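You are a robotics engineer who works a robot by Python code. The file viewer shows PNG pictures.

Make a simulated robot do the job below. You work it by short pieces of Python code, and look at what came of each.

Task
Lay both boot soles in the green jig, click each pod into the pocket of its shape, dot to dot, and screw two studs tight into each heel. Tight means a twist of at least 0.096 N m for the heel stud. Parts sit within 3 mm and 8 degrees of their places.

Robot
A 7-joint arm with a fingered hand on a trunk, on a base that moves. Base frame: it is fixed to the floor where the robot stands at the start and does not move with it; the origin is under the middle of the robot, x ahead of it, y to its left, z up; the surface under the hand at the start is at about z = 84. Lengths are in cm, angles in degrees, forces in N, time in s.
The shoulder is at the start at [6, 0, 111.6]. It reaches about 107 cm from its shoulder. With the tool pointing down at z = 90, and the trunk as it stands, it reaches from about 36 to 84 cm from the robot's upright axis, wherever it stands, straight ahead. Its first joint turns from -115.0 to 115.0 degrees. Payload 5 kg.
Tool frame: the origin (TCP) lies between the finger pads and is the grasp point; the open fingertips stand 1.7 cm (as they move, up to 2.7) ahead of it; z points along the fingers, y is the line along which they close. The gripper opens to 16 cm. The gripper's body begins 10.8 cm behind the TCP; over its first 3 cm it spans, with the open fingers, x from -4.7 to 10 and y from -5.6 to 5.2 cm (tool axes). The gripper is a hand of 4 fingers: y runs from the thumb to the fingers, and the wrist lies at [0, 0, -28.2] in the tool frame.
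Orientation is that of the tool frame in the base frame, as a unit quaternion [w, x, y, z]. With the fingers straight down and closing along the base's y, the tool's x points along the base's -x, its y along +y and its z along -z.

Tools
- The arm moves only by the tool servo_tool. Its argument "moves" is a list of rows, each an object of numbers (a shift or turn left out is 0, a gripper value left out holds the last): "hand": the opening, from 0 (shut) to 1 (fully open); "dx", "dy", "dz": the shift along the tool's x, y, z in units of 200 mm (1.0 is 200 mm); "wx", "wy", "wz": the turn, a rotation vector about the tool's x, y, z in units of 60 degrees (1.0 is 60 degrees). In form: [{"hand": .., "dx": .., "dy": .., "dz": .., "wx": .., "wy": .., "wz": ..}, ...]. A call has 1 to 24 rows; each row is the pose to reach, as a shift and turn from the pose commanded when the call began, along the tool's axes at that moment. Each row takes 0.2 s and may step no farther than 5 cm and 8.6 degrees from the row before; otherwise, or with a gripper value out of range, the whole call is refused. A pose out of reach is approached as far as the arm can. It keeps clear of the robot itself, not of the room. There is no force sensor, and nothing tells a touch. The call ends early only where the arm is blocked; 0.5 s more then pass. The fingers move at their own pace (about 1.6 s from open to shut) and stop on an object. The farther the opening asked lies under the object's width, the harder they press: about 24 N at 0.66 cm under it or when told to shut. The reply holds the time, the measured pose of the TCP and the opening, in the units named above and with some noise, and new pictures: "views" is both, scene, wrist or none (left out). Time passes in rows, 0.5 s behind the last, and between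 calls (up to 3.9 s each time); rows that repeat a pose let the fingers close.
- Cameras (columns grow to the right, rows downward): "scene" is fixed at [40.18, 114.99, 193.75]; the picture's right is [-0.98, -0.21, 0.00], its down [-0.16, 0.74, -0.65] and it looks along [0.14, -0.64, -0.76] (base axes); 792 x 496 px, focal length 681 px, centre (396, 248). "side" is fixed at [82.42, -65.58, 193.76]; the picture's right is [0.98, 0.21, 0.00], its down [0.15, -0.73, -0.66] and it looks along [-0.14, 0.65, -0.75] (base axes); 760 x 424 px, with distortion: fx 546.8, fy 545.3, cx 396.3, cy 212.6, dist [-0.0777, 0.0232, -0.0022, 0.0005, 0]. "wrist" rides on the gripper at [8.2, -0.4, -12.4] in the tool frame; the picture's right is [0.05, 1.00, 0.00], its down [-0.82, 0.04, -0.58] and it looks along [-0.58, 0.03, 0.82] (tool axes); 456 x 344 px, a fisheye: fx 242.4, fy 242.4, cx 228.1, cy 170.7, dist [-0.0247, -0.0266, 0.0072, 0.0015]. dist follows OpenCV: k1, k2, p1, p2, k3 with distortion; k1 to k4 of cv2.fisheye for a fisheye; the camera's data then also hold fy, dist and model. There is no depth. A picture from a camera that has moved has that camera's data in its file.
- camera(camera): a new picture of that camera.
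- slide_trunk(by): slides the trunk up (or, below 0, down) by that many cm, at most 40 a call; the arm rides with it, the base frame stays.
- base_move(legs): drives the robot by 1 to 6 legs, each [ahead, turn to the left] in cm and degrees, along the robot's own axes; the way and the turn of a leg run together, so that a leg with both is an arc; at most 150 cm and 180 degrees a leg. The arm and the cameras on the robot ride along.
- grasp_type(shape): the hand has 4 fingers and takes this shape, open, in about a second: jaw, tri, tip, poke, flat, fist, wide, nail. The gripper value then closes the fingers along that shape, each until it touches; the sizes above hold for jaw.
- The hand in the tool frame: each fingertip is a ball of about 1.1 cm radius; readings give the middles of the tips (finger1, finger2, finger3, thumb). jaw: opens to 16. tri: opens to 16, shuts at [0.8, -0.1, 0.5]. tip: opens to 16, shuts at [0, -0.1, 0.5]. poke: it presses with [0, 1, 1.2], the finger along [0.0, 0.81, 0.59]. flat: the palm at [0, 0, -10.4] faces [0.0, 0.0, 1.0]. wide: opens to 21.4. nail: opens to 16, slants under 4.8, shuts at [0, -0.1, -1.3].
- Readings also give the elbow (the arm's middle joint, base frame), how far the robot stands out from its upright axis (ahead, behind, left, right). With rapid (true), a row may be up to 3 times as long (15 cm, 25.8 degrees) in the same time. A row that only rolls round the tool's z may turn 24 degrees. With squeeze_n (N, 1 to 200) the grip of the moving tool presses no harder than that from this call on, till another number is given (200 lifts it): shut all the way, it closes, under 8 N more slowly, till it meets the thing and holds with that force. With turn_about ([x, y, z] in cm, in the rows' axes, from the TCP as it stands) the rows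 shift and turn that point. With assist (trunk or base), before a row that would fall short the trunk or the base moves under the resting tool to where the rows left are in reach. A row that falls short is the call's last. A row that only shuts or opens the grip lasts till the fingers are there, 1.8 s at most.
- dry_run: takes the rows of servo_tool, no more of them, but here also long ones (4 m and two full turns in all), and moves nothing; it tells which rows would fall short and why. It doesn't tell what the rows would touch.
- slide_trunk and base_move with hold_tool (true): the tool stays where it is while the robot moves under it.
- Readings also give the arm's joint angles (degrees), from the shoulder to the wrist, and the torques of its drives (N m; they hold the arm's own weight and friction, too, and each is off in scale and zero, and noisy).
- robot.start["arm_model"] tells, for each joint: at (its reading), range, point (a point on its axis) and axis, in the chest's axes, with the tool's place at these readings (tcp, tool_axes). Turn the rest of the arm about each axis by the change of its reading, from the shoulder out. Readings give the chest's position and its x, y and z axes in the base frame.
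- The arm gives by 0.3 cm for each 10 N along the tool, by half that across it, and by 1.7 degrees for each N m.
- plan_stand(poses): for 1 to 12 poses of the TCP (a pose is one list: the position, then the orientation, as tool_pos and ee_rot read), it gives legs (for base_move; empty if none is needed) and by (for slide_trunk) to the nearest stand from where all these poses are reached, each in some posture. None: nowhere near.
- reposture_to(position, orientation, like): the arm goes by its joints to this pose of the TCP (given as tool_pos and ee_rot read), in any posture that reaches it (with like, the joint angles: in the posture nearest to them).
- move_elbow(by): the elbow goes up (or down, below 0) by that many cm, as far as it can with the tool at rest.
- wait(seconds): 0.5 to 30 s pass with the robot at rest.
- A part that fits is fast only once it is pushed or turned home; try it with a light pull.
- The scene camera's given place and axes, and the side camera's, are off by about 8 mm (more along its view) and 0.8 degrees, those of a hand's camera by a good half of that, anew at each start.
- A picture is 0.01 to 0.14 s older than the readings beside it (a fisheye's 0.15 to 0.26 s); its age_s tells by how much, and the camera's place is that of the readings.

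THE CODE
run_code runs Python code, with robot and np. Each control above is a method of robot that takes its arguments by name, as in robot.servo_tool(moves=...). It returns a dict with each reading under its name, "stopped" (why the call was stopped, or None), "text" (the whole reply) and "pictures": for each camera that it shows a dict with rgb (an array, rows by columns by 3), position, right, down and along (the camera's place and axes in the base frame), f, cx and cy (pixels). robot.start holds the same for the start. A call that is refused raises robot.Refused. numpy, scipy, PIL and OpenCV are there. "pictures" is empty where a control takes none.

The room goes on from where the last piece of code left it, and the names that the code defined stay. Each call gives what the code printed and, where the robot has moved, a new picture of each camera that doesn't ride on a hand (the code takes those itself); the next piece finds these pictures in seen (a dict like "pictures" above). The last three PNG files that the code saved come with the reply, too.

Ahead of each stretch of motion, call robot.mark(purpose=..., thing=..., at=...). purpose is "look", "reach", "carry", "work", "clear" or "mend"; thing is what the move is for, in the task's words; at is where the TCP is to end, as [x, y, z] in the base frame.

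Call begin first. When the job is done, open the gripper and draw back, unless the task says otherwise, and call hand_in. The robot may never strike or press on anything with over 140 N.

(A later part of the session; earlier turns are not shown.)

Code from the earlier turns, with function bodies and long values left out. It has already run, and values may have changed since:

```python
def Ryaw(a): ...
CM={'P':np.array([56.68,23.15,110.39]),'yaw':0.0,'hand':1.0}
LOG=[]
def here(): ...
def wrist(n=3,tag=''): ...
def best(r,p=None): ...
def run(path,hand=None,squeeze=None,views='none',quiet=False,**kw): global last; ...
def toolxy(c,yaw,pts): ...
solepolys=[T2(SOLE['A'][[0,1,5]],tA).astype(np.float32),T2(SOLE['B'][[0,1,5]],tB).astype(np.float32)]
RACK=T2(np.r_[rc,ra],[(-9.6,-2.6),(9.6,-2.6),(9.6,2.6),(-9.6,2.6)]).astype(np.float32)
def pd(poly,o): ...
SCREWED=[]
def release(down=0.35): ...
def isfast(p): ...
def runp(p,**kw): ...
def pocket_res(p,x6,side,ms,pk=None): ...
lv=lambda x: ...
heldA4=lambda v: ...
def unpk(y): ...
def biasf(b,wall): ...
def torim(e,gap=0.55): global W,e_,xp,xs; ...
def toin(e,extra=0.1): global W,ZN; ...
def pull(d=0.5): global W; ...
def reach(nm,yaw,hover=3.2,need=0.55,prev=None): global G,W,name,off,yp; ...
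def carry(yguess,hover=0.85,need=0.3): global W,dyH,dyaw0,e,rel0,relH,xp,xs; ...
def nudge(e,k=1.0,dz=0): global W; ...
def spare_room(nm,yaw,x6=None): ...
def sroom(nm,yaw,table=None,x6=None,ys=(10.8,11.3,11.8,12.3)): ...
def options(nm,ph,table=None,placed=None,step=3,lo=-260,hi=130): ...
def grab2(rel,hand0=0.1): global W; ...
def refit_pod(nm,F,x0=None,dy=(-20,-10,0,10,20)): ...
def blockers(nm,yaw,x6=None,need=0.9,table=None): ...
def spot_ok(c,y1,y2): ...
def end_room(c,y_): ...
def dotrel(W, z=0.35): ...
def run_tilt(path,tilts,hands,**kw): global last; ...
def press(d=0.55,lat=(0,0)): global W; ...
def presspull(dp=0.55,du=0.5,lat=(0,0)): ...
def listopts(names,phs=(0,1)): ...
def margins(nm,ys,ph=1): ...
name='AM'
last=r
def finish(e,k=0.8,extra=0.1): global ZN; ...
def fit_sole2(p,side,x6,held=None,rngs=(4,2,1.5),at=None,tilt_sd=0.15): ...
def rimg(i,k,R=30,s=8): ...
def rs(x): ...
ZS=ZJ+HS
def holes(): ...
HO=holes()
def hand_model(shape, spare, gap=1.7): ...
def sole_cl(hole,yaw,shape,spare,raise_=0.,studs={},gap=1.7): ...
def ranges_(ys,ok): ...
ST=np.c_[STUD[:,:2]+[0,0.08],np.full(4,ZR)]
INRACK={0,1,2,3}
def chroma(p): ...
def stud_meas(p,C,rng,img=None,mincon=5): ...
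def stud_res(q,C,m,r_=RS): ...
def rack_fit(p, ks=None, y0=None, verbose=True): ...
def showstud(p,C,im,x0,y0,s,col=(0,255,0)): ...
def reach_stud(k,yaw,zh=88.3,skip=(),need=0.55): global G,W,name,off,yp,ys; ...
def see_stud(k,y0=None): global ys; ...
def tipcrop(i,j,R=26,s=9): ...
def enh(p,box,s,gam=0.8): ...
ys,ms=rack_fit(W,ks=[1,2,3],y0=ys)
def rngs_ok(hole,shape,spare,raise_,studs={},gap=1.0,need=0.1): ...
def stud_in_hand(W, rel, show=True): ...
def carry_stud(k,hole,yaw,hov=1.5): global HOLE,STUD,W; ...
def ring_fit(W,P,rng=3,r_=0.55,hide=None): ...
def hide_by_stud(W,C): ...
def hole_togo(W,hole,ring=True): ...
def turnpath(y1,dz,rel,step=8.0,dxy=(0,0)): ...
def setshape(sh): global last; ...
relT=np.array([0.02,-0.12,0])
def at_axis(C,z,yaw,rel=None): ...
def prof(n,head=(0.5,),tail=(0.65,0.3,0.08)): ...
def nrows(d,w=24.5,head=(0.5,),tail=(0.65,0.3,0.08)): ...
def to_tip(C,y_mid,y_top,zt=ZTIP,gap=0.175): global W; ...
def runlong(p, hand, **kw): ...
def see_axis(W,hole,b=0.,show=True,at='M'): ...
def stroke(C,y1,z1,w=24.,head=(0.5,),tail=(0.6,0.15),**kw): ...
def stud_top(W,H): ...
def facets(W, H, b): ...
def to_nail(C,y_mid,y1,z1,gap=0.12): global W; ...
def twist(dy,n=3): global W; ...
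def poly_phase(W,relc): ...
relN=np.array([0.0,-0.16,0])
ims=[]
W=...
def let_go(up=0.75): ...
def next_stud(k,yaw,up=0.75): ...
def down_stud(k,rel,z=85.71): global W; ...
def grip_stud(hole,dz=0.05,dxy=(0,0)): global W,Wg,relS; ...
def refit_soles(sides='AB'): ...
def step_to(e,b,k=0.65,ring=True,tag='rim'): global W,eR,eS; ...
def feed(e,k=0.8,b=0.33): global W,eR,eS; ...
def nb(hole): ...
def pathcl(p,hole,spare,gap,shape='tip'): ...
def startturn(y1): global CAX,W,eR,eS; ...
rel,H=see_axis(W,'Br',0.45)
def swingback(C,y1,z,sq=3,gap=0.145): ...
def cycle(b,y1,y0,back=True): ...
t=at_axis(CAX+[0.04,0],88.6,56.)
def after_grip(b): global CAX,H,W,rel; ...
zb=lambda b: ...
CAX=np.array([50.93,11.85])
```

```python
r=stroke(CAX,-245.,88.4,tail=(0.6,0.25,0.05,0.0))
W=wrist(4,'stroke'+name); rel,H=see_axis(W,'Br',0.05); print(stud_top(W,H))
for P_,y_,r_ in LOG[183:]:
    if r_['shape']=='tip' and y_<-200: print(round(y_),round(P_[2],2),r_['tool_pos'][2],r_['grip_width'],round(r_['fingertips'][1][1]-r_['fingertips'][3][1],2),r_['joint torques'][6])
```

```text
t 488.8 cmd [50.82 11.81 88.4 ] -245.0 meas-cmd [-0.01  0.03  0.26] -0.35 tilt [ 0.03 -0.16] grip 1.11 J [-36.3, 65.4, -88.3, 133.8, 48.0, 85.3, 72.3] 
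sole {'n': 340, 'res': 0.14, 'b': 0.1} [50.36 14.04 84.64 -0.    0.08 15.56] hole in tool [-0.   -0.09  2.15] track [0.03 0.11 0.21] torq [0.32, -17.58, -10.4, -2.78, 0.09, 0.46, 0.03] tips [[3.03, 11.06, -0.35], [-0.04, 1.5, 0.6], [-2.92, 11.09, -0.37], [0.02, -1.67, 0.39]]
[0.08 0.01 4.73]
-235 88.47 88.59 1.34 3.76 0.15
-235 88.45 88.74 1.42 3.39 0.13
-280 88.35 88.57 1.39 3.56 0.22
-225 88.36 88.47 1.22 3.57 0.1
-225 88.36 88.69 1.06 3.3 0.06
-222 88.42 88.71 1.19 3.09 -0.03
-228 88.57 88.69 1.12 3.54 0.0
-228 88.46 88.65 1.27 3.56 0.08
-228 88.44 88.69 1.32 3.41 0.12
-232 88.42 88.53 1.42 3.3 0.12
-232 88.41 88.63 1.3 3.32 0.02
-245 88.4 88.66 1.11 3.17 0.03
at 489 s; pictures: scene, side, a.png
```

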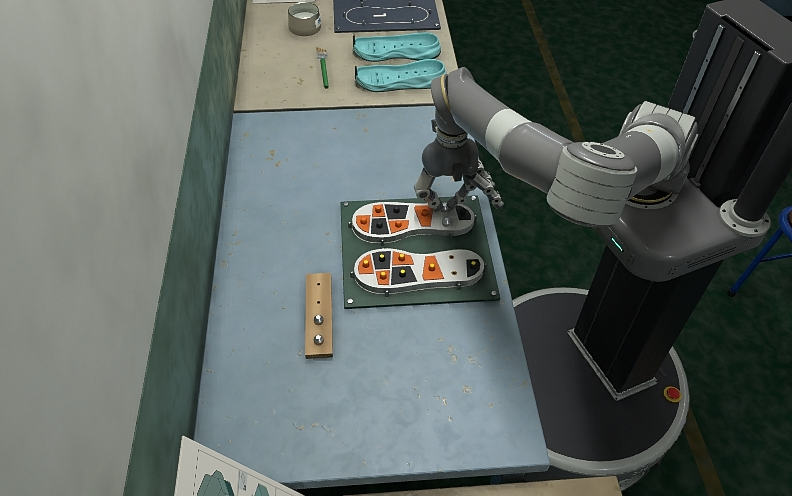

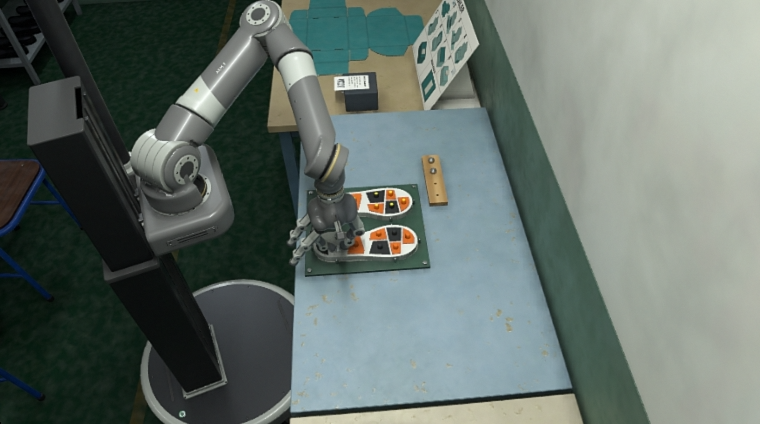

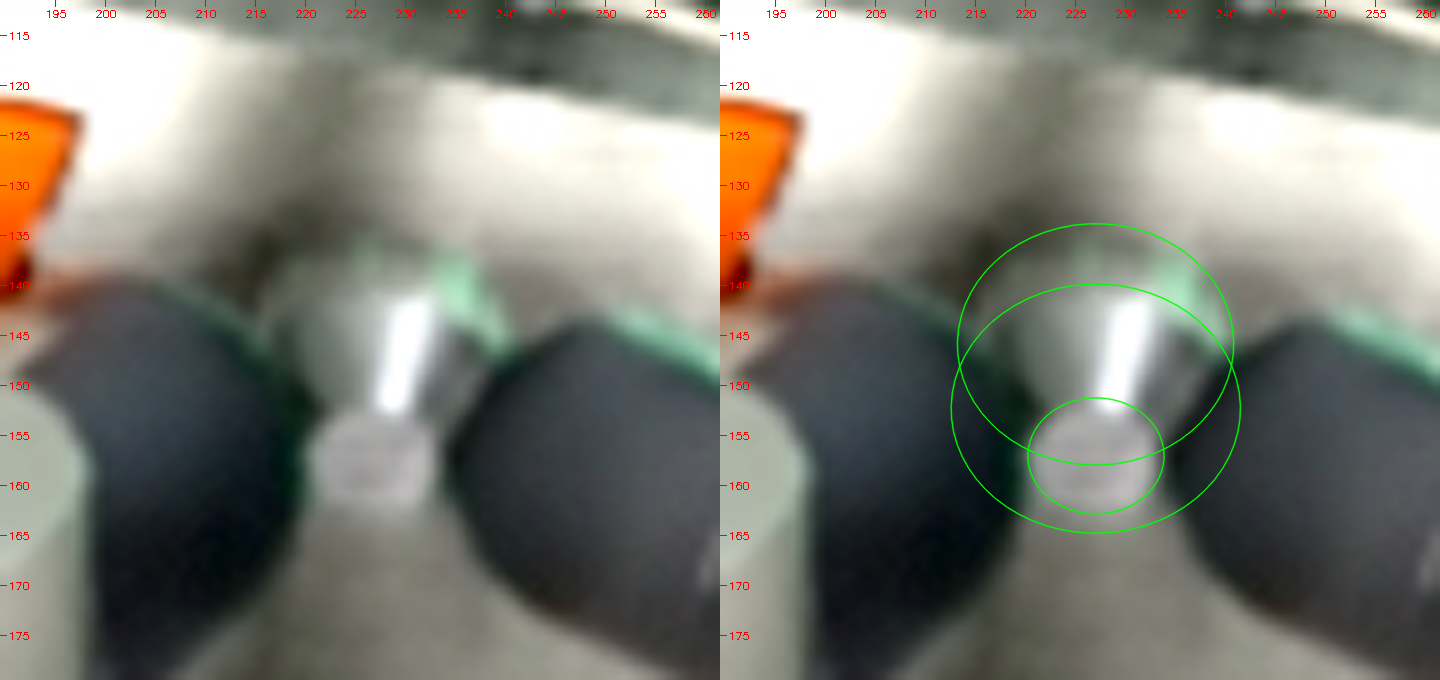

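```python
r=swingback(CAX,-25.,88.4); o=after_grip(0.04)
if abs(rel[0])<0.25:
    r=stroke(CAX,-195.,88.38); print(r['joint torques'],r['fingertips'])
    W=wrist(4,'stroke'+name); rel,H=see_axis(W,'Br',0.03); print(stud_top(W,H))
```

```text
sole {'n': 127, 'res': 0.16, 'b': -0.07} [50.58 13.91 84.8  -0.02 -0.28 16.4 ] hole in tool [-0.22 -0.1   1.97] track [-0.03  0.15  0.11] torq [2.06, -15.16, -2.85, -5.98, 0.26, -0.14, 0.07] tips [[2.98, 11.48, -0.69], [-0.03, 1.58, 0.64], [-2.98, 11.28, -0.45], [-0.03, -1.8, 0.39]]
HEIGHT [0.06 0.01 7.39] axis [51.16 11.84] [51.   11.84]
t 496.1 cmd [50.95 11.73 88.38] -195.0 meas-cmd [ 0.03 -0.05  0.32] -0.29 tilt [ 0.11 -0.02] grip 1.07 J [-34.5, 52.0, -82.2, 133.7, 45.2, 70.4, 32.3] 
[1.98, -15.23, -9.7, -3.97, 0.05, -0.06, 0.17] [[2.95, 10.96, -0.28], [-0.02, 1.42, 0.53], [-3.05, 11.47, -0.7], [0.02, -1.7, 0.43]]
sole {'n': 260, 'res': 0.11, 'b': -0.01} [50.46 13.79 84.77 -0.01  0.39 16.47] hole in tool [ 0.14 -0.08  2.1 ] track [ 0.   -0.04  0.28] torq [1.98, -15.23, -9.7, -3.97, 0.05, -0.06, 0.17] tips [[2.95, 10.96, -0.28], [-0.02, 1.42, 0.53], [-3.05, 11.47, -0.7], [0.02, -1.7, 0.43]]
[ 0.01 -0.    3.55]
at 496 s; pictures: scene, side, a.png
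```

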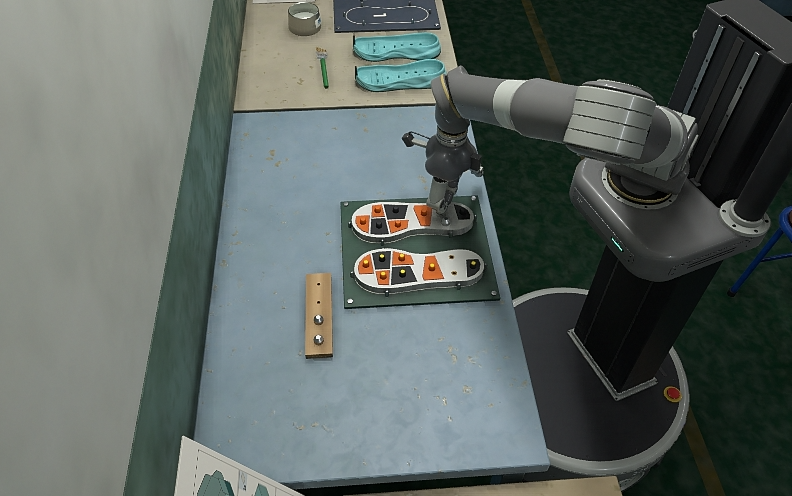

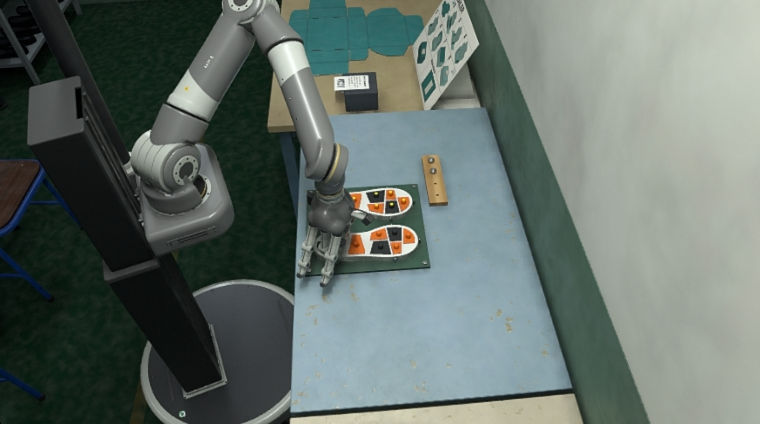

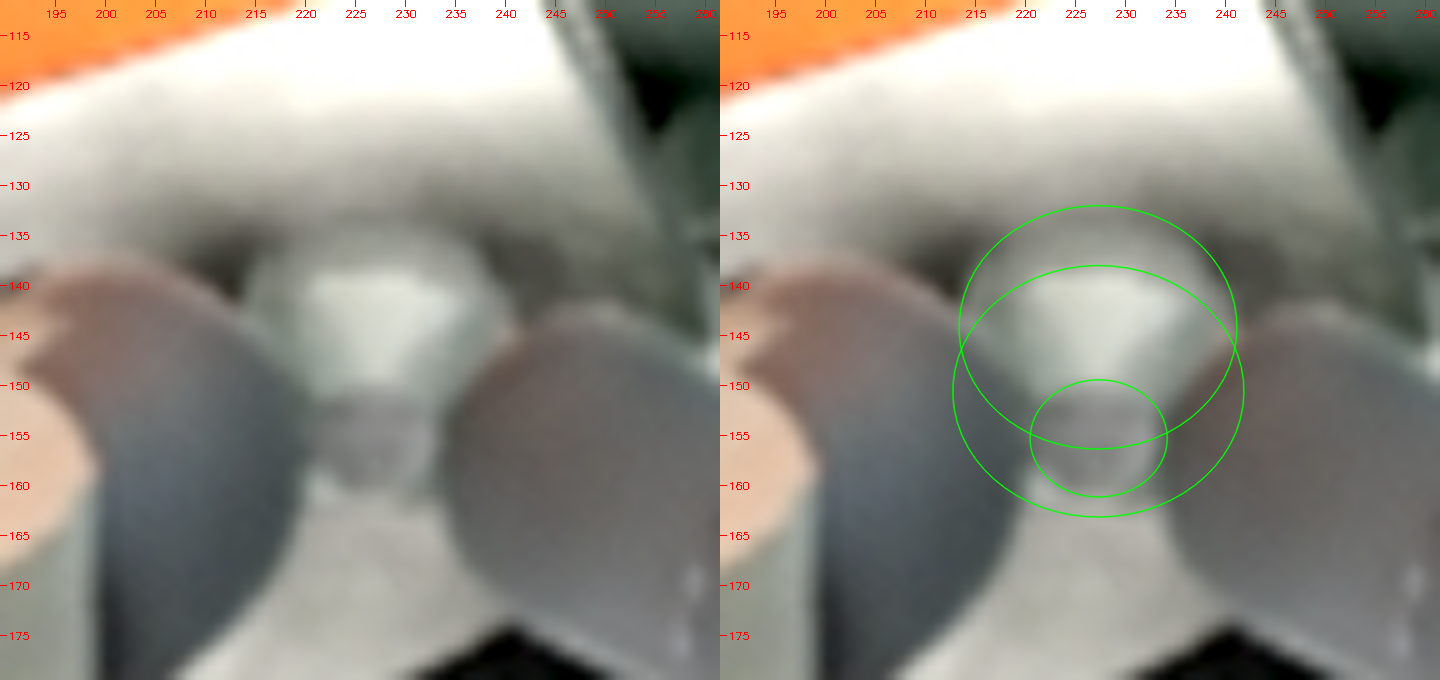

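```python
CAX=np.array([51.0,11.82])
r=to_nail(CAX,-194.,-192.5,86.92,gap=0.115); rel,H=see_axis(W,'Br',0.02); print(stud_top(W,H))
```

```text
t 499.1 cmd [50.95 11.71 91.3 ] -194.0 meas-cmd [0.09 0.   0.11] -0.14 tilt [ 0. -0.] grip 16.0 J [-36.9, 49.7, -86.2, 132.9, 39.9, 72.4, 33.3] 
t 502.2 cmd [50.97 11.66 86.92] -192.5 meas-cmd [-0.09  0.08  0.  ] -0.13 tilt [ 0. -0.] grip 2.12 J [-32.8, 52.3, -79.0, 134.1, 48.1, 67.7, 29.5] 
sole {'n': 252, 'res': 0.13, 'b': -0.0} [50.51 13.96 84.67 -0.02  0.11 16.69] hole in tool [ 0.23 -0.17  0.35] track [-0.08  0.06 -0.04] torq [0.57, -17.71, -11.14, -4.6, 0.21, -0.14, 0.13] tips [[2.96, 12.41, -1.36], [0.04, 1.88, -1.16], [-3.0, 12.32, -1.36], [-0.02, -2.57, -1.38]]
[-0.04 -0.01  3.12]
at 502 s; pictures: scene, side, a.png
```

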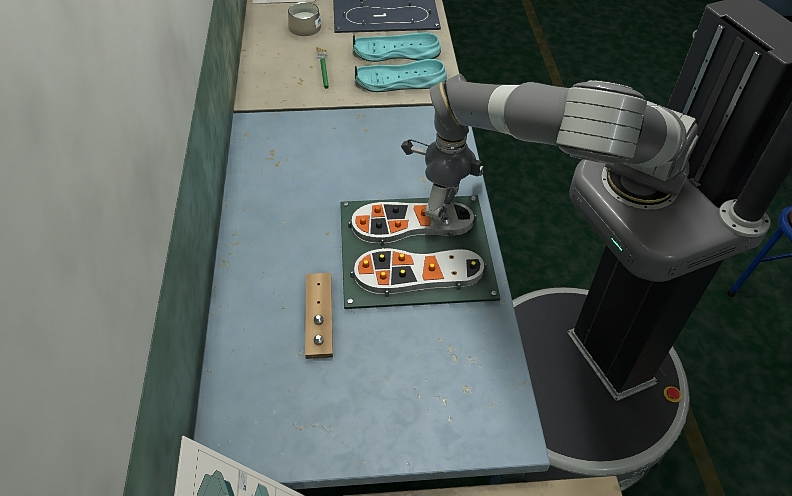

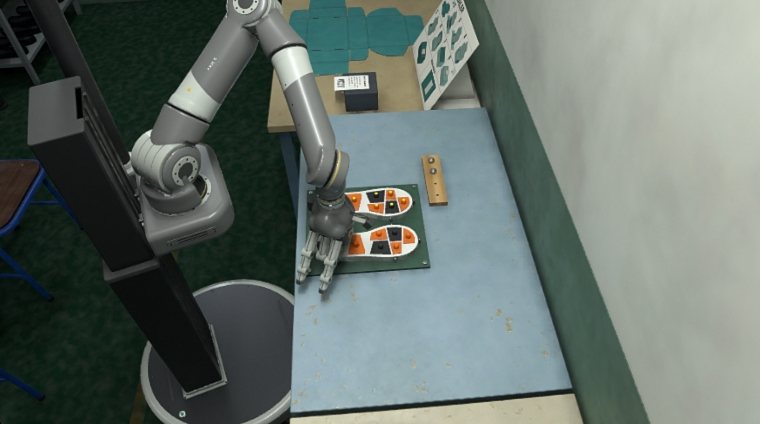

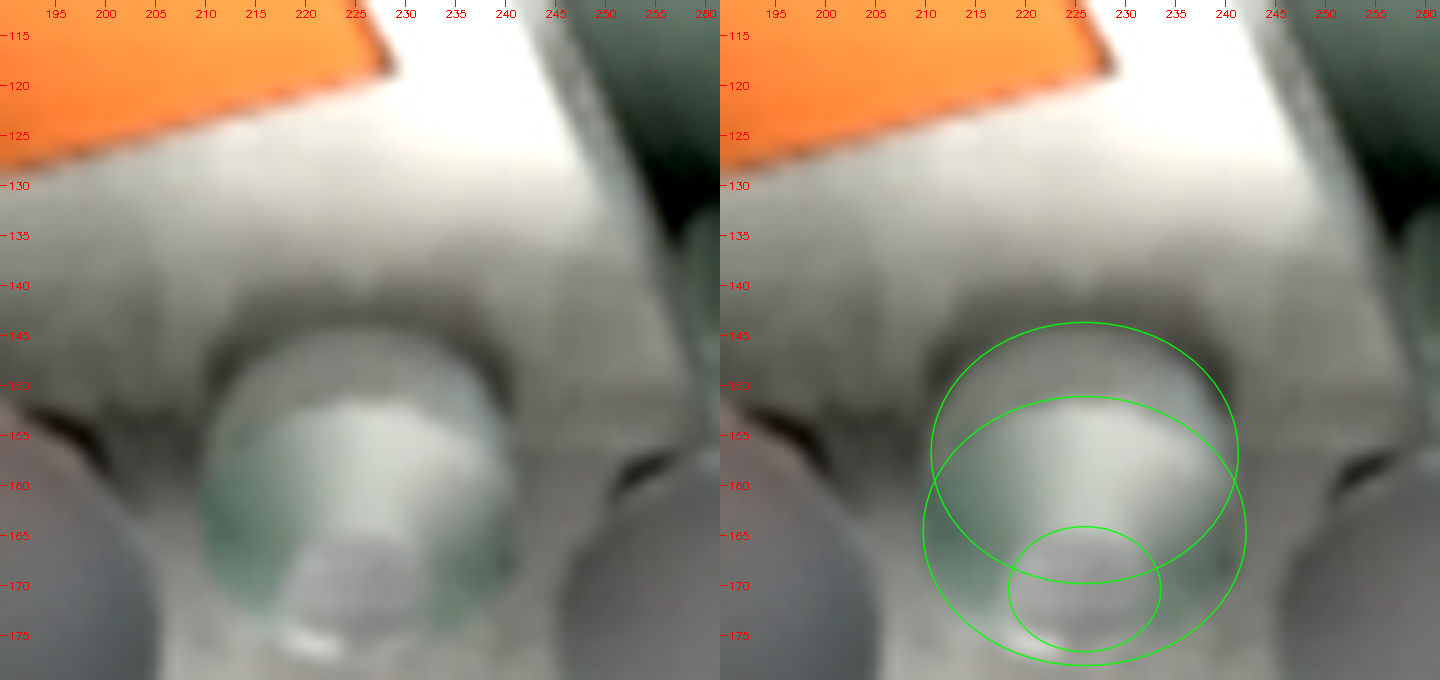

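```python
def nail_grip(rel,want=(0.07,-0.15,0.42),k=0.7):
    global W,H
    robot.mark(purpose='work',thing='heel stud',at=list(CM['P']))
    h=here(); t=h+np.r_[Ryaw(h[3])@(k*(rel-want)),0]
    r=run([t]*12,hand=[CM['hand']]+[0]*11,squeeze=200); W=wrist(4,'nailgrip'+name); rel,H=see_axis(W,HOLE,0.0); return rel
rel=nail_grip(rel)
print([(y,round(float(sole_cl('Br',y,'nail','full',0.25,{'Bl':0},1.1)[0]),2),sole_cl('Br',y,'nail','full',0.25,{'Bl':0},1.1)[1]) for y in range(-192,-224,-4)])
```

```text
t 505.5 cmd [51.07 11.65 86.97] -192.5 meas-cmd [-0.12  0.03 -0.13] -0.02 tilt [ 0. -0.] grip 0.74 J [-32.7, 52.2, -79.0, 133.9, 47.9, 67.8, 29.5] 
sole {'n': 253, 'res': 0.13, 'b': 0.01} [50.47 14.   84.79  0.    0.1  16.28] hole in tool [ 0.13 -0.23  0.46] track [-0.12  0.04 -0.02] torq [0.97, -17.19, -10.72, -3.56, 0.14, -0.03, 0.11] tips [[3.01, 10.02, 0.24], [0.12, 1.33, -1.05], [-2.96, 9.98, 0.22], [0.0, -1.89, -1.26]]
[(-192, 0.22, 'Bl'), (-196, 0.38, 'Bl'), (-200, 0.55, 'Bl'), (-204, 0.72, 'pin'), (-208, 0.78, 'pin'), (-212, 0.53, 'BM'), (-216, 0.3, 'BM'), (-220, 0.09, 'BM')]
at 506 s; pictures: scene, side, a.png
```

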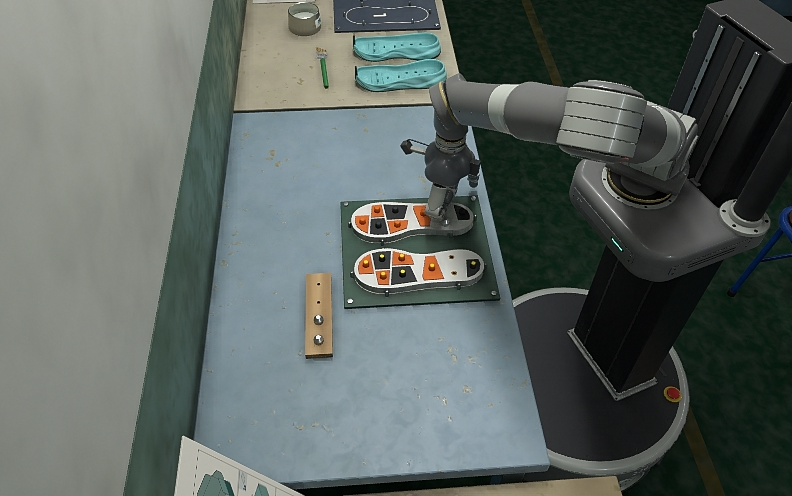

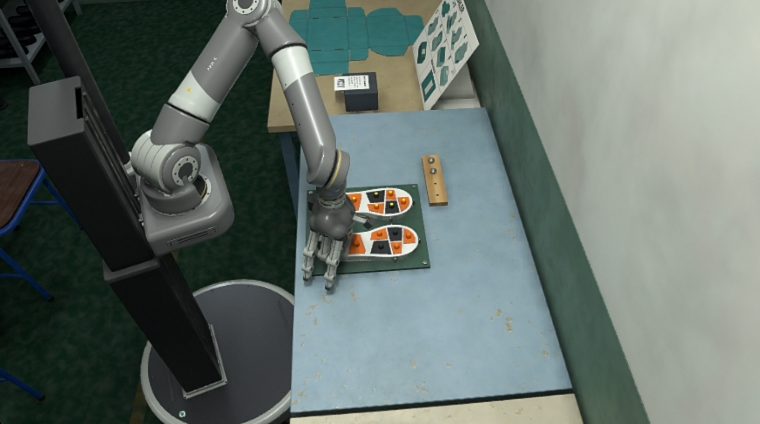

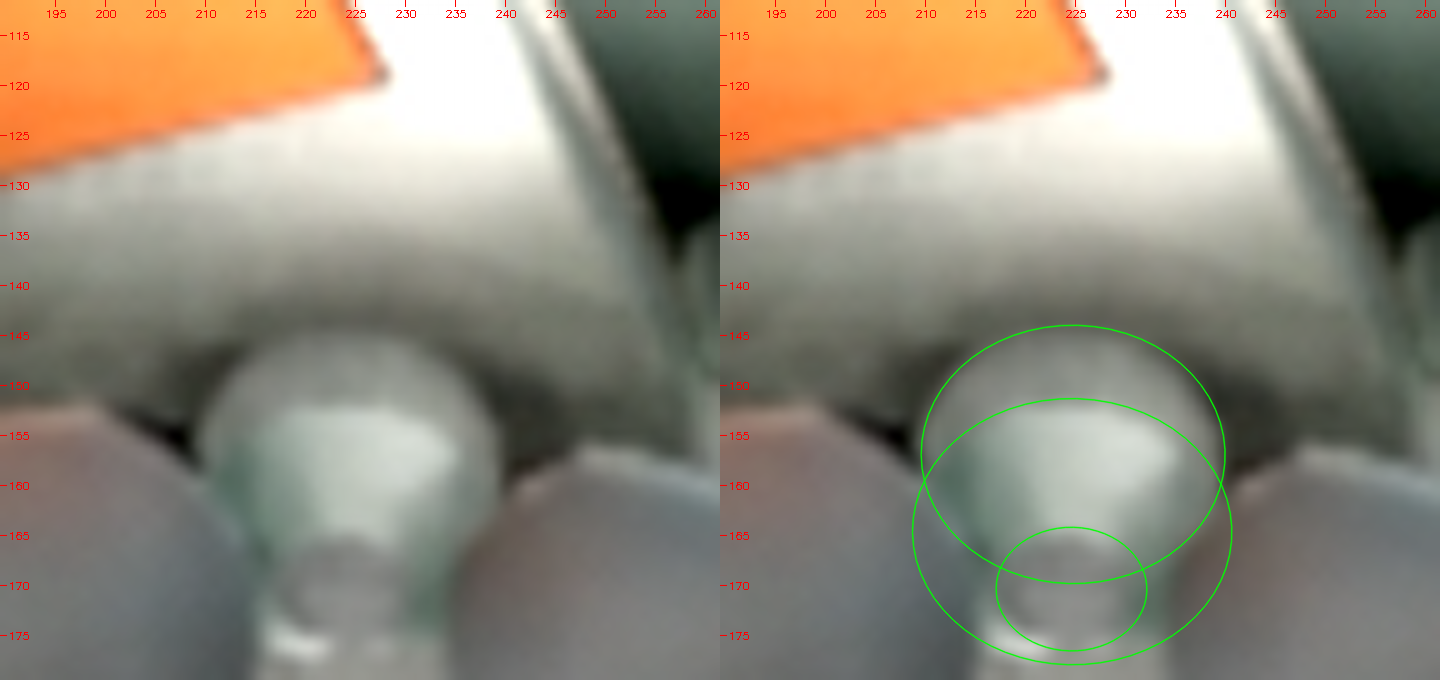

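```python
def tighten(y1,press=0.65,steps=2):
    global W,rel,H,relN,ims
    ims=[]; relN=np.array([0.03,-0.17,0]); d=(y1-CM['yaw'])/(steps+1)
    r=run(turnpath(CM['yaw']+d,-press,relN,step=abs(d)/4+1e-6),quiet=True); TQ=[r['joint torques'][6]]; print(r['joint torques'],r['fingertips'])
    for i in range(steps):
        if TQ[-1]>0.5: break
        r=twist(d,n=2); TQ.append(r['joint torques'][6])
    print('TORQUE net',np.round(np.array(TQ)-0.097,2)); rel,H=see_axis(W,HOLE,0.0); return TQ
TQ=tighten(-216.5)
```

```text
[2.6, -15.36, -6.24, -1.78, 0.08, -0.84, 0.26] [[3.06, 9.45, 0.45], [-0.03, 1.43, -1.13], [-3.03, 9.52, 0.45], [0.01, -1.87, -1.39]]
yaw -208.5 J7 torque 0.27 [1.15, -14.85, -6.37, -2.02, 0.26, -0.35, 0.27] grip 0.86 [[3.06, 9.45, 0.45], [-0.03, 1.43, -1.13], [-3.03, 9.52, 0.45], [0.01, -1.87, -1.39]] [-0.1   0.06  0.67]
yaw -216.5 J7 torque 0.33 [2.08, -14.36, -6.27, -2.16, 0.29, -0.28, 0.33] grip 0.87 [[3.06, 9.45, 0.45], [-0.03, 1.43, -1.13], [-3.03, 9.52, 0.45], [0.01, -1.87, -1.39]] [0.06 0.1  0.56]
TORQUE net [0.16 0.17 0.23]
sole {'n': 353, 'res': 0.12, 'b': 0.05} [50.56 14.   84.8   0.15  0.38 15.45] hole in tool [ 0.14 -0.19  0.37] track [-0.    0.16  0.58] torq [2.08, -14.36, -6.27, -2.16, 0.29, -0.28, 0.33] tips [[3.06, 9.45, 0.45], [-0.03, 1.43, -1.13], [-3.03, 9.52, 0.45], [0.01, -1.87, -1.39]]
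at 509 s; pictures: scene, side, a.png
```

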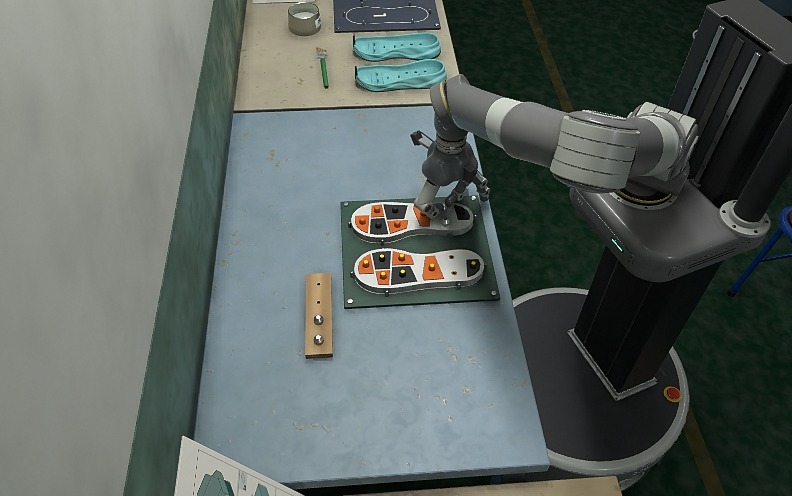

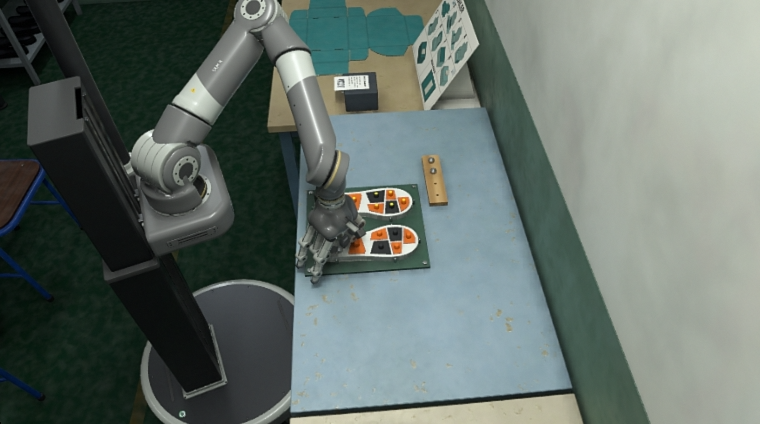

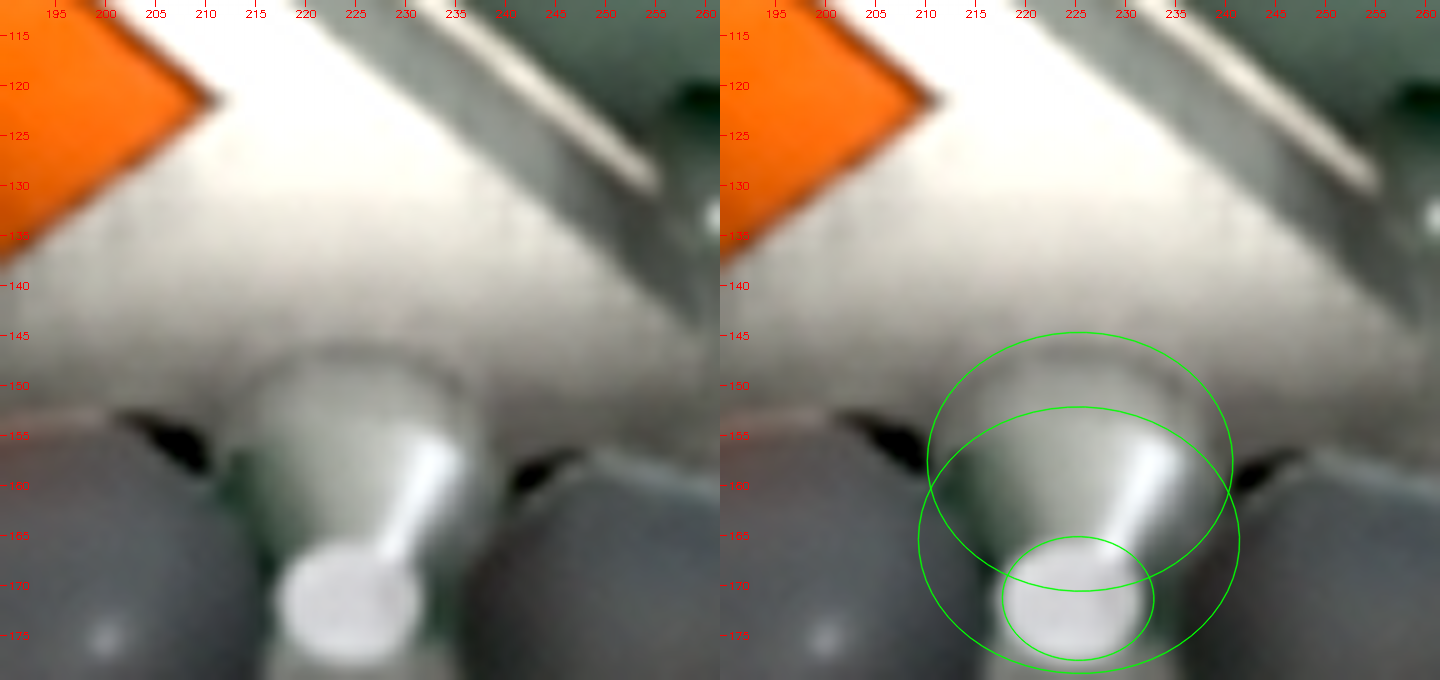

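```python
o=[robot.wait(seconds=0.5)['joint torques'][6]-0.097 for i in range(2)]; print(np.round(o,2))
assert np.mean(np.r_[o,np.array(TQ)-0.097])>0.15
def rack_cl(k,yaw):
    S,n=hand_model('nail','down',2.0); P=np.c_[toolxy(ST[k][:2],yaw,S[:,:2]),85.7+S[:,2]]; out=[]
    for j in INRACK-{k}:
        d=np.linalg.norm(P[:,:2]-ST[j][:2],axis=1); out.append((round(float(min(np.min(np.hypot(np.maximum(d-R,0),np.maximum(P[:,2]-85.3-z,0))-S[:,3]) for R,z in [(0.92,0.85),(0.67,1.12),(0.42,1.39)])),2),'stud'))
    out.append((round(float(min(np.hypot(max(pd(RACK,p),0),max(p[2]-85.3,0))-1.1 for p in P[n:])),2),'rack'))
    for poly in solepolys: out.append((round(float(min(np.hypot(max(pd(poly,p),0),max(p[2]-ZS-1.2,0))-r_ for p,r_ in zip(P,S[:,3]))),2),'sole'))
    return min(out)
print([(y,rack_cl(2,y)) for y in range(-130,30,10)]); print([(y,rack_cl(3,y)) for y in range(-40,130,10)])
```

```text
[0.17 0.27]
[(-130, (-0.79, 'rack')), (-120, (0.73, 'rack')), (-110, (1.6, 'stud')), (-100, (1.99, 'stud')), (-90, (2.36, 'stud')), (-80, (2.71, 'stud')), (-70, (2.92, 'stud')), (-60, (2.58, 'stud')), (-50, (2.22, 'stud')), (-40, (1.87, 'stud')), (-30, (1.44, 'stud')), (-20, (0.96, 'stud')), (-10, (0.48, 'stud')), (0, (0.01, 'stud')), (10, (-0.4, 'stud')), (20, (-0.44, 'stud'))]
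[(-40, (1.76, 'stud')), (-30, (1.32, 'stud')), (-20, (0.84, 'stud')), (-10, (0.37, 'stud')), (0, (-0.13, 'stud')), (10, (-0.5, 'stud')), (20, (-0.54, 'stud')), (30, (-0.31, 'stud')), (40, (0.18, 'stud')), (50, (0.65, 'stud')), (60, (1.14, 'stud')), (70, (1.6, 'stud')), (80, (1.99, 'stud')), (90, (2.36, 'stud')), (100, (2.71, 'stud')), (110, (2.92, 'stud')), (120, (2.58, 'stud'))]
at 510 s; pictures: scene, side
```

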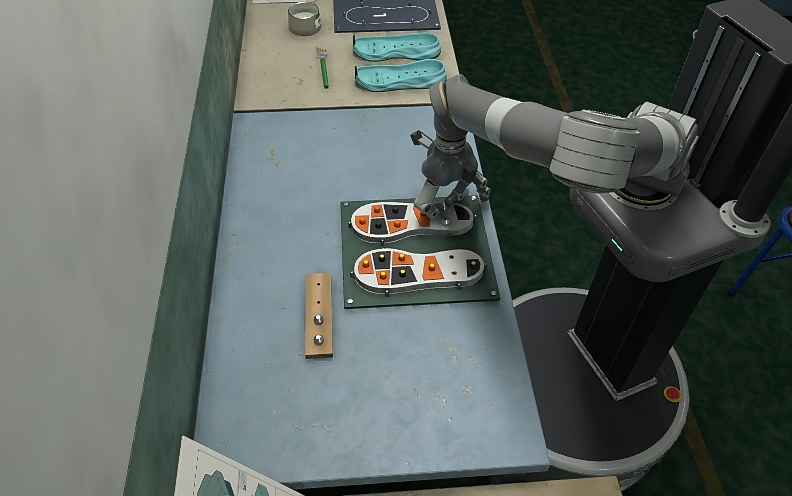

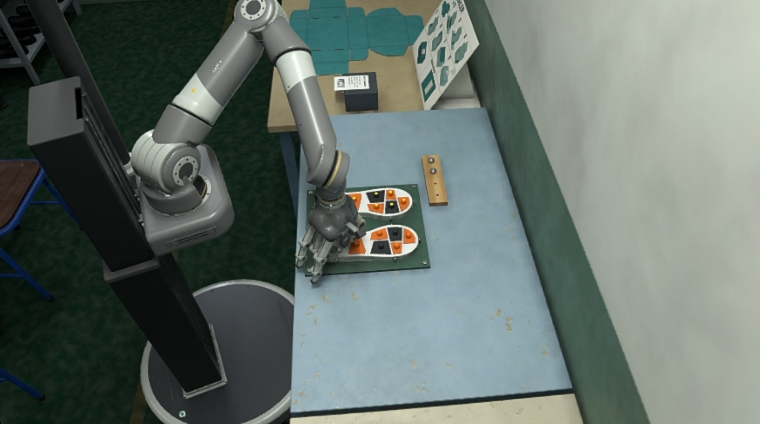

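```python
let_go(0.65); SCREWED.append(HO[HOLE][:2].copy()); reach_stud(2,-68.,zh=87.9,skip=['BM']); rel=see_stud(2,ys)
```

```text
path rows 23 clearance (1.19, 'stud', [51.0, 11.7, 87.0, -216.5])
t 515.6 cmd [69.35 45.4  87.9 ] -68.0 meas-cmd [ 0.07  0.16 -0.05] 0.02 tilt [-0.35 -0.32] grip 2.01 J [-20.8, 55.9, -42.1, 75.0, 17.2, 75.0, -32.4] 
rack [(2, 60, 0.43), (3, 60, 0.37)] [-0.21  0.03 -0.16  0.07] sd [0.02 0.02 0.06]
stud in tool [-0.03 -0.17  2.96] tp [ 69.17  45.48  87.91 -68.1 ] best [69.35 45.51 87.88] [[3.01, 12.43, -1.41], [0.04, 2.07, -1.2], [-2.97, 12.39, -1.43], [0.06, -2.2, -1.39]]
rack [(2, 60, 0.43), (3, 60, 0.37)] [-0.21  0.03 -0.16  0.07] sd [0.02 0.02 0.06]
stud in tool [-0.02 -0.17  2.96] track [ 0.    0.1  -0.02] J2 -34.38 [0.04, 2.07, -1.2] [0.06, -2.2, -1.39]
at 516 s; pictures: scene, side, b.png, a.png
```

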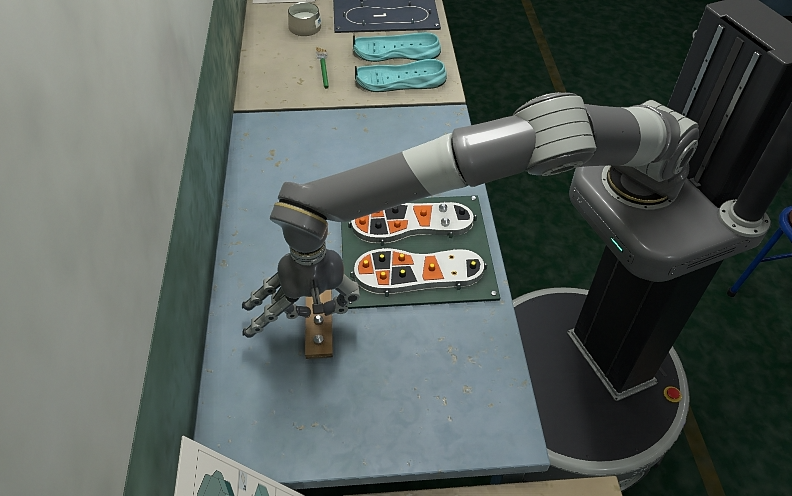

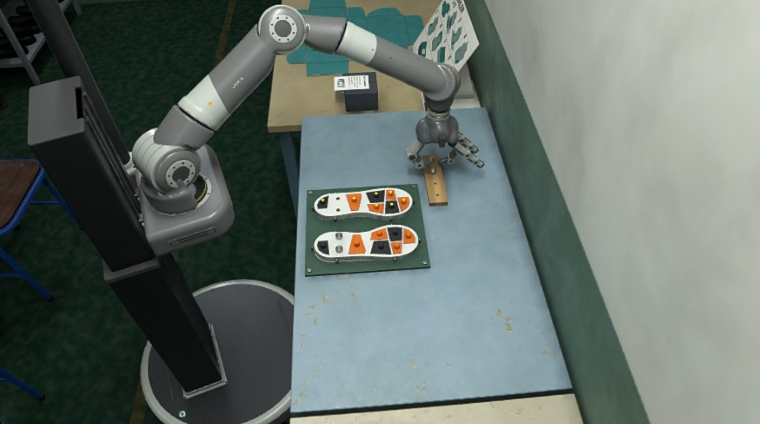

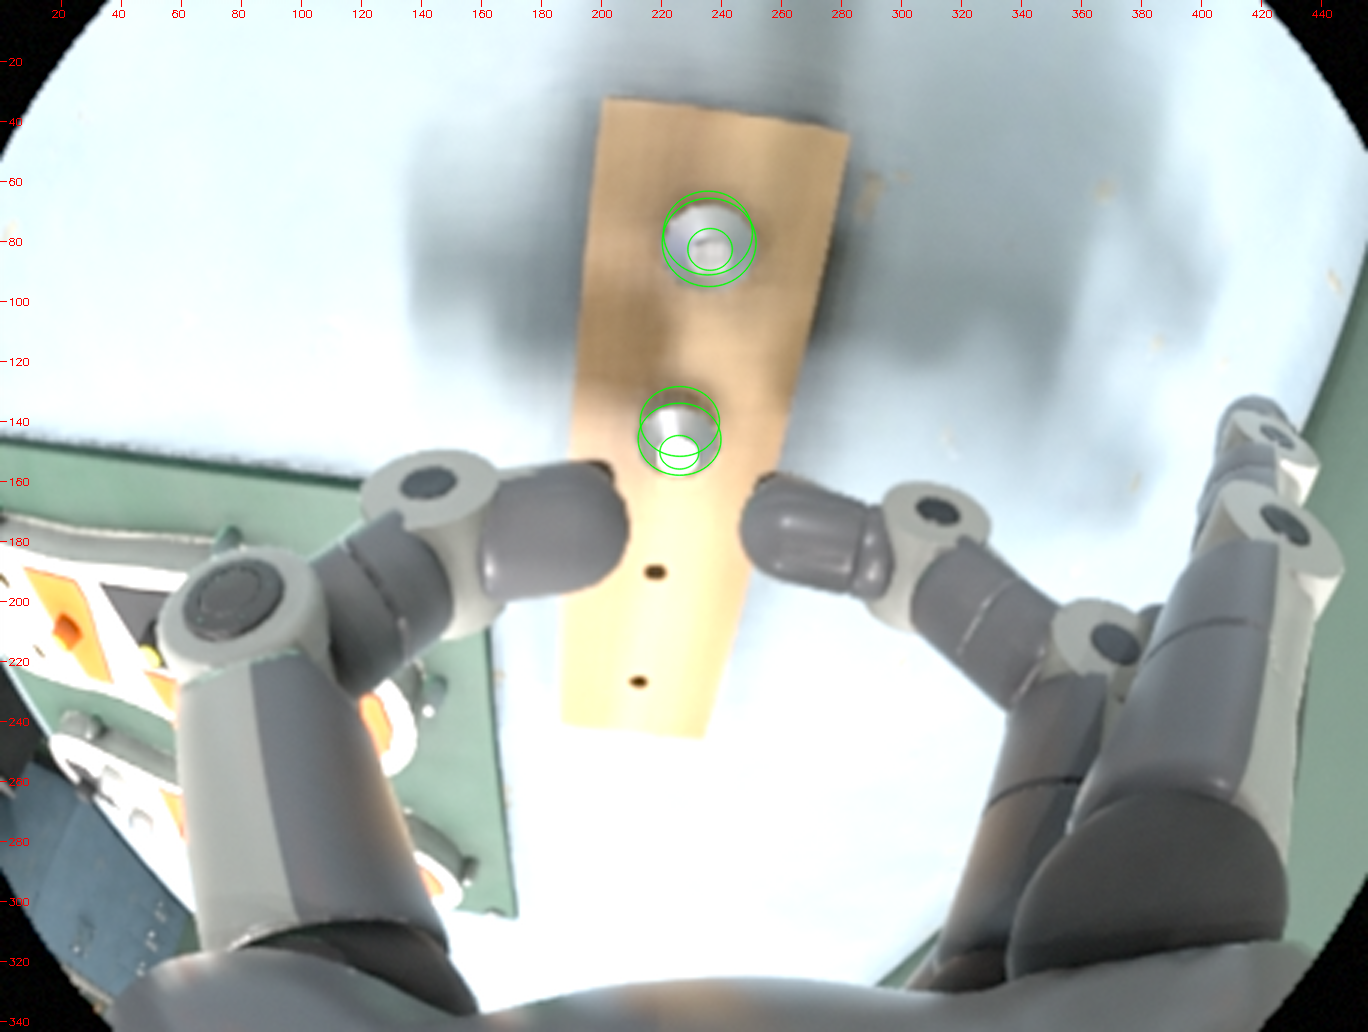

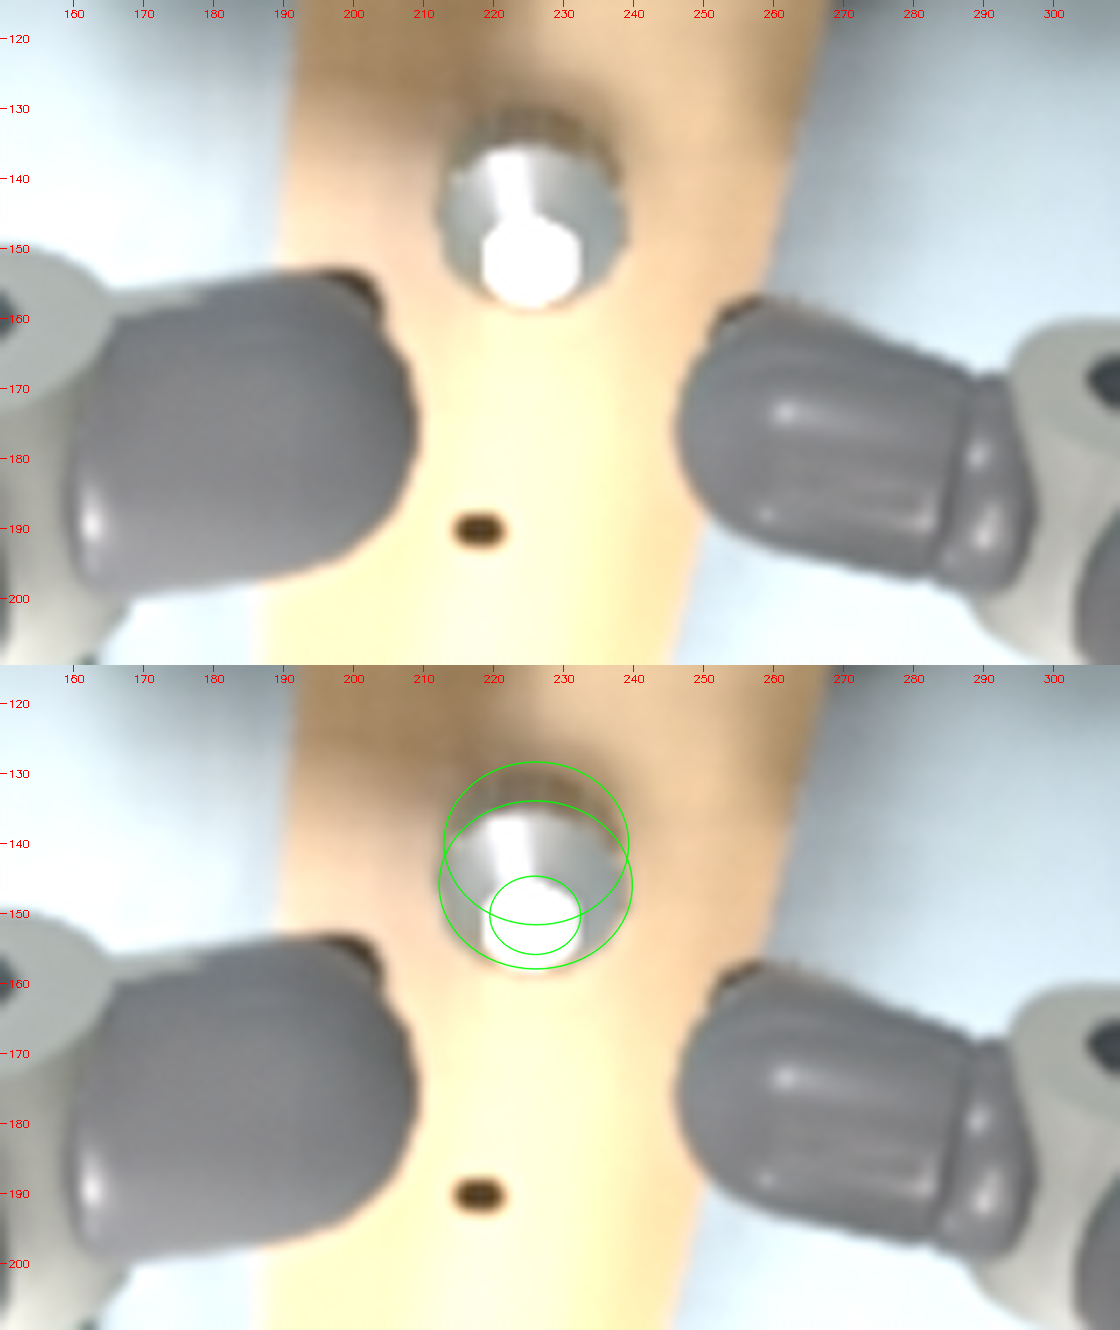

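```python
rel=down_stud(2,np.array([0.07,-0.17,2.8]),z=85.69)
```

```text
t 516.8 cmd [69.27 45.45 85.69] -68.0 meas-cmd [ 0.13  0.08 -0.1 ] 0.02 tilt [-0.29 -0.22] grip 2.01 J [-20.9, 57.9, -42.1, 75.5, 19.8, 72.7, -32.7] 
rack [(2, 40, 0.52), (3, 58, 0.35)] [ 0.01 -0.08  0.09 -0.29] sd [0.01 0.02 0.05]
stud in tool [-0.02 -0.13  0.43] track [ 0.09 -0.02 -0.04] J2 -33.85 [0.04, 2.07, -1.2] [0.06, -2.2, -1.39]
at 517 s; pictures: scene, side, a.png
```

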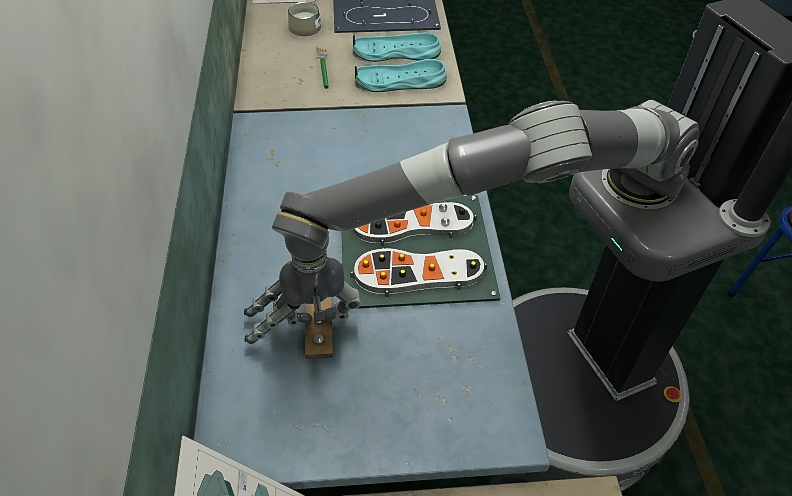

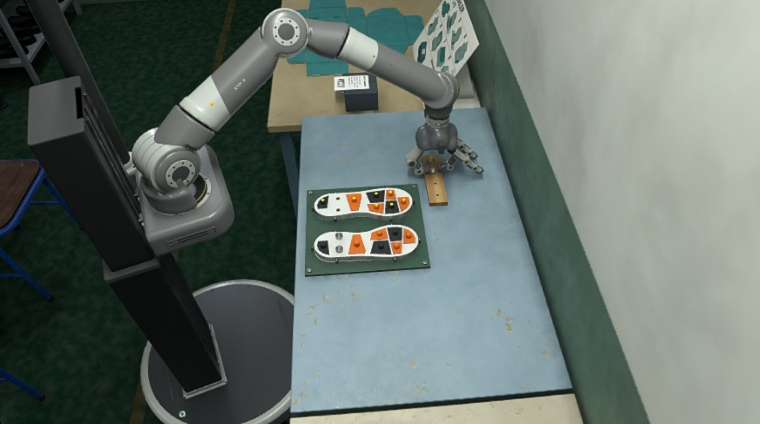

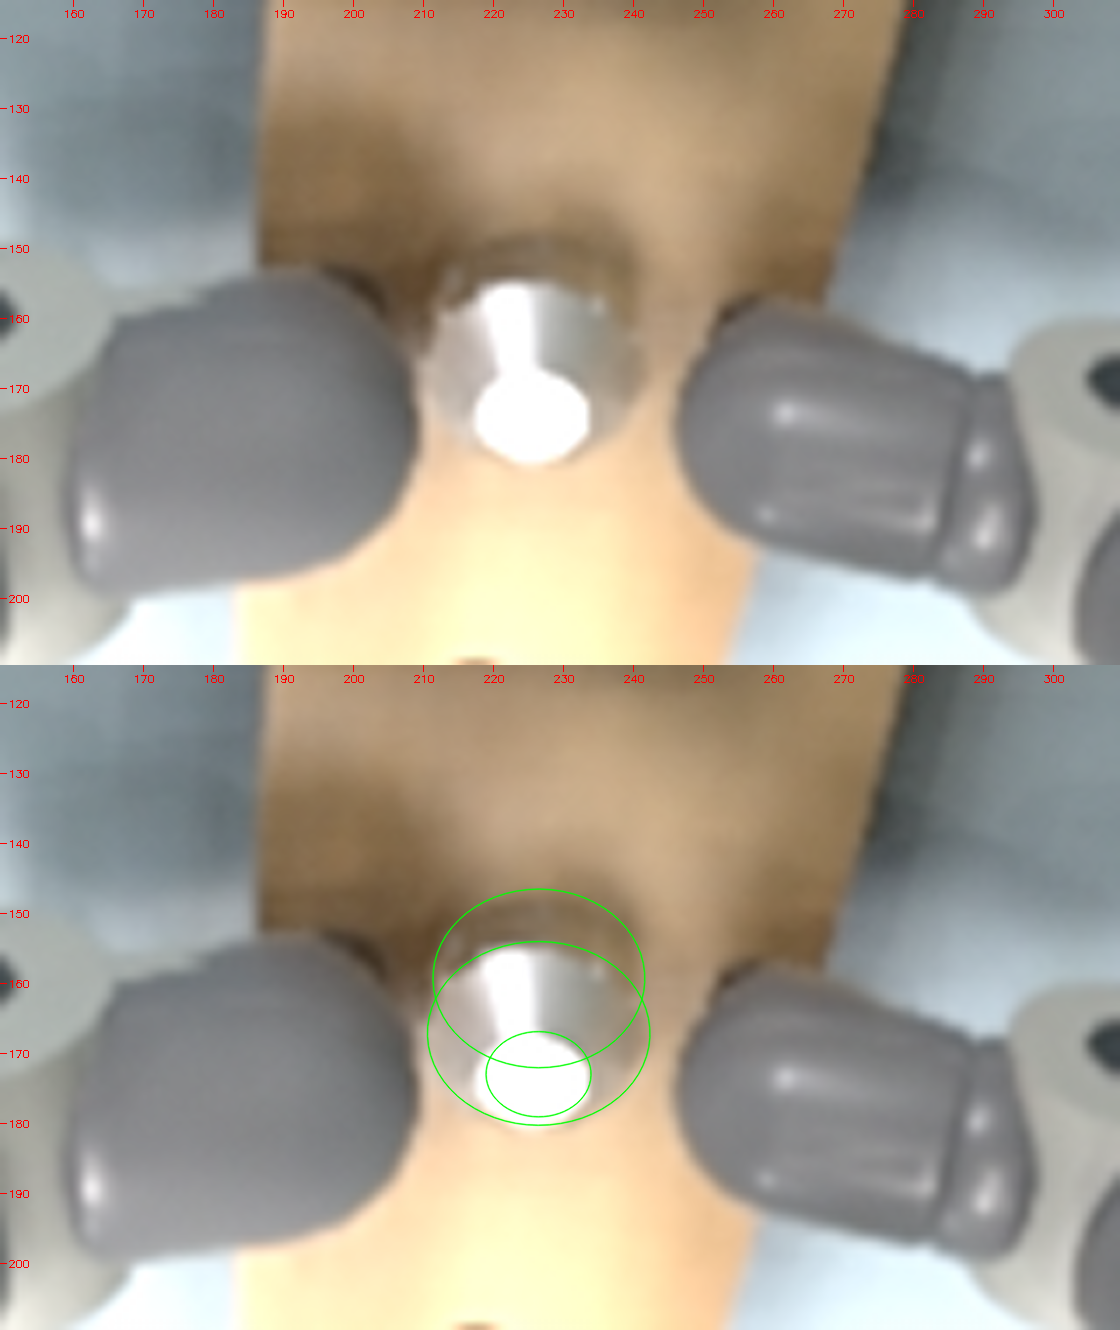

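```python
grip_stud('Ar',dz=-0.04)
```

```text
t 519.0 cmd [69.27 45.45 86.28] -68.0 meas-cmd [0.28 0.05 0.01] 0.02 tilt [-0.22 -0.13] grip 1.03 J [-20.9, 57.4, -42.2, 75.3, 19.2, 73.4, -32.7] 
[[3.03, 10.03, 0.19], [0.06, 1.54, -1.25], [-2.99, 10.03, 0.14], [0.1, -1.9, -1.45]]
stud in hand [ 0.01 -0.23  0.47] 20 0.34
at 519 s; pictures: scene, side, a.png
```

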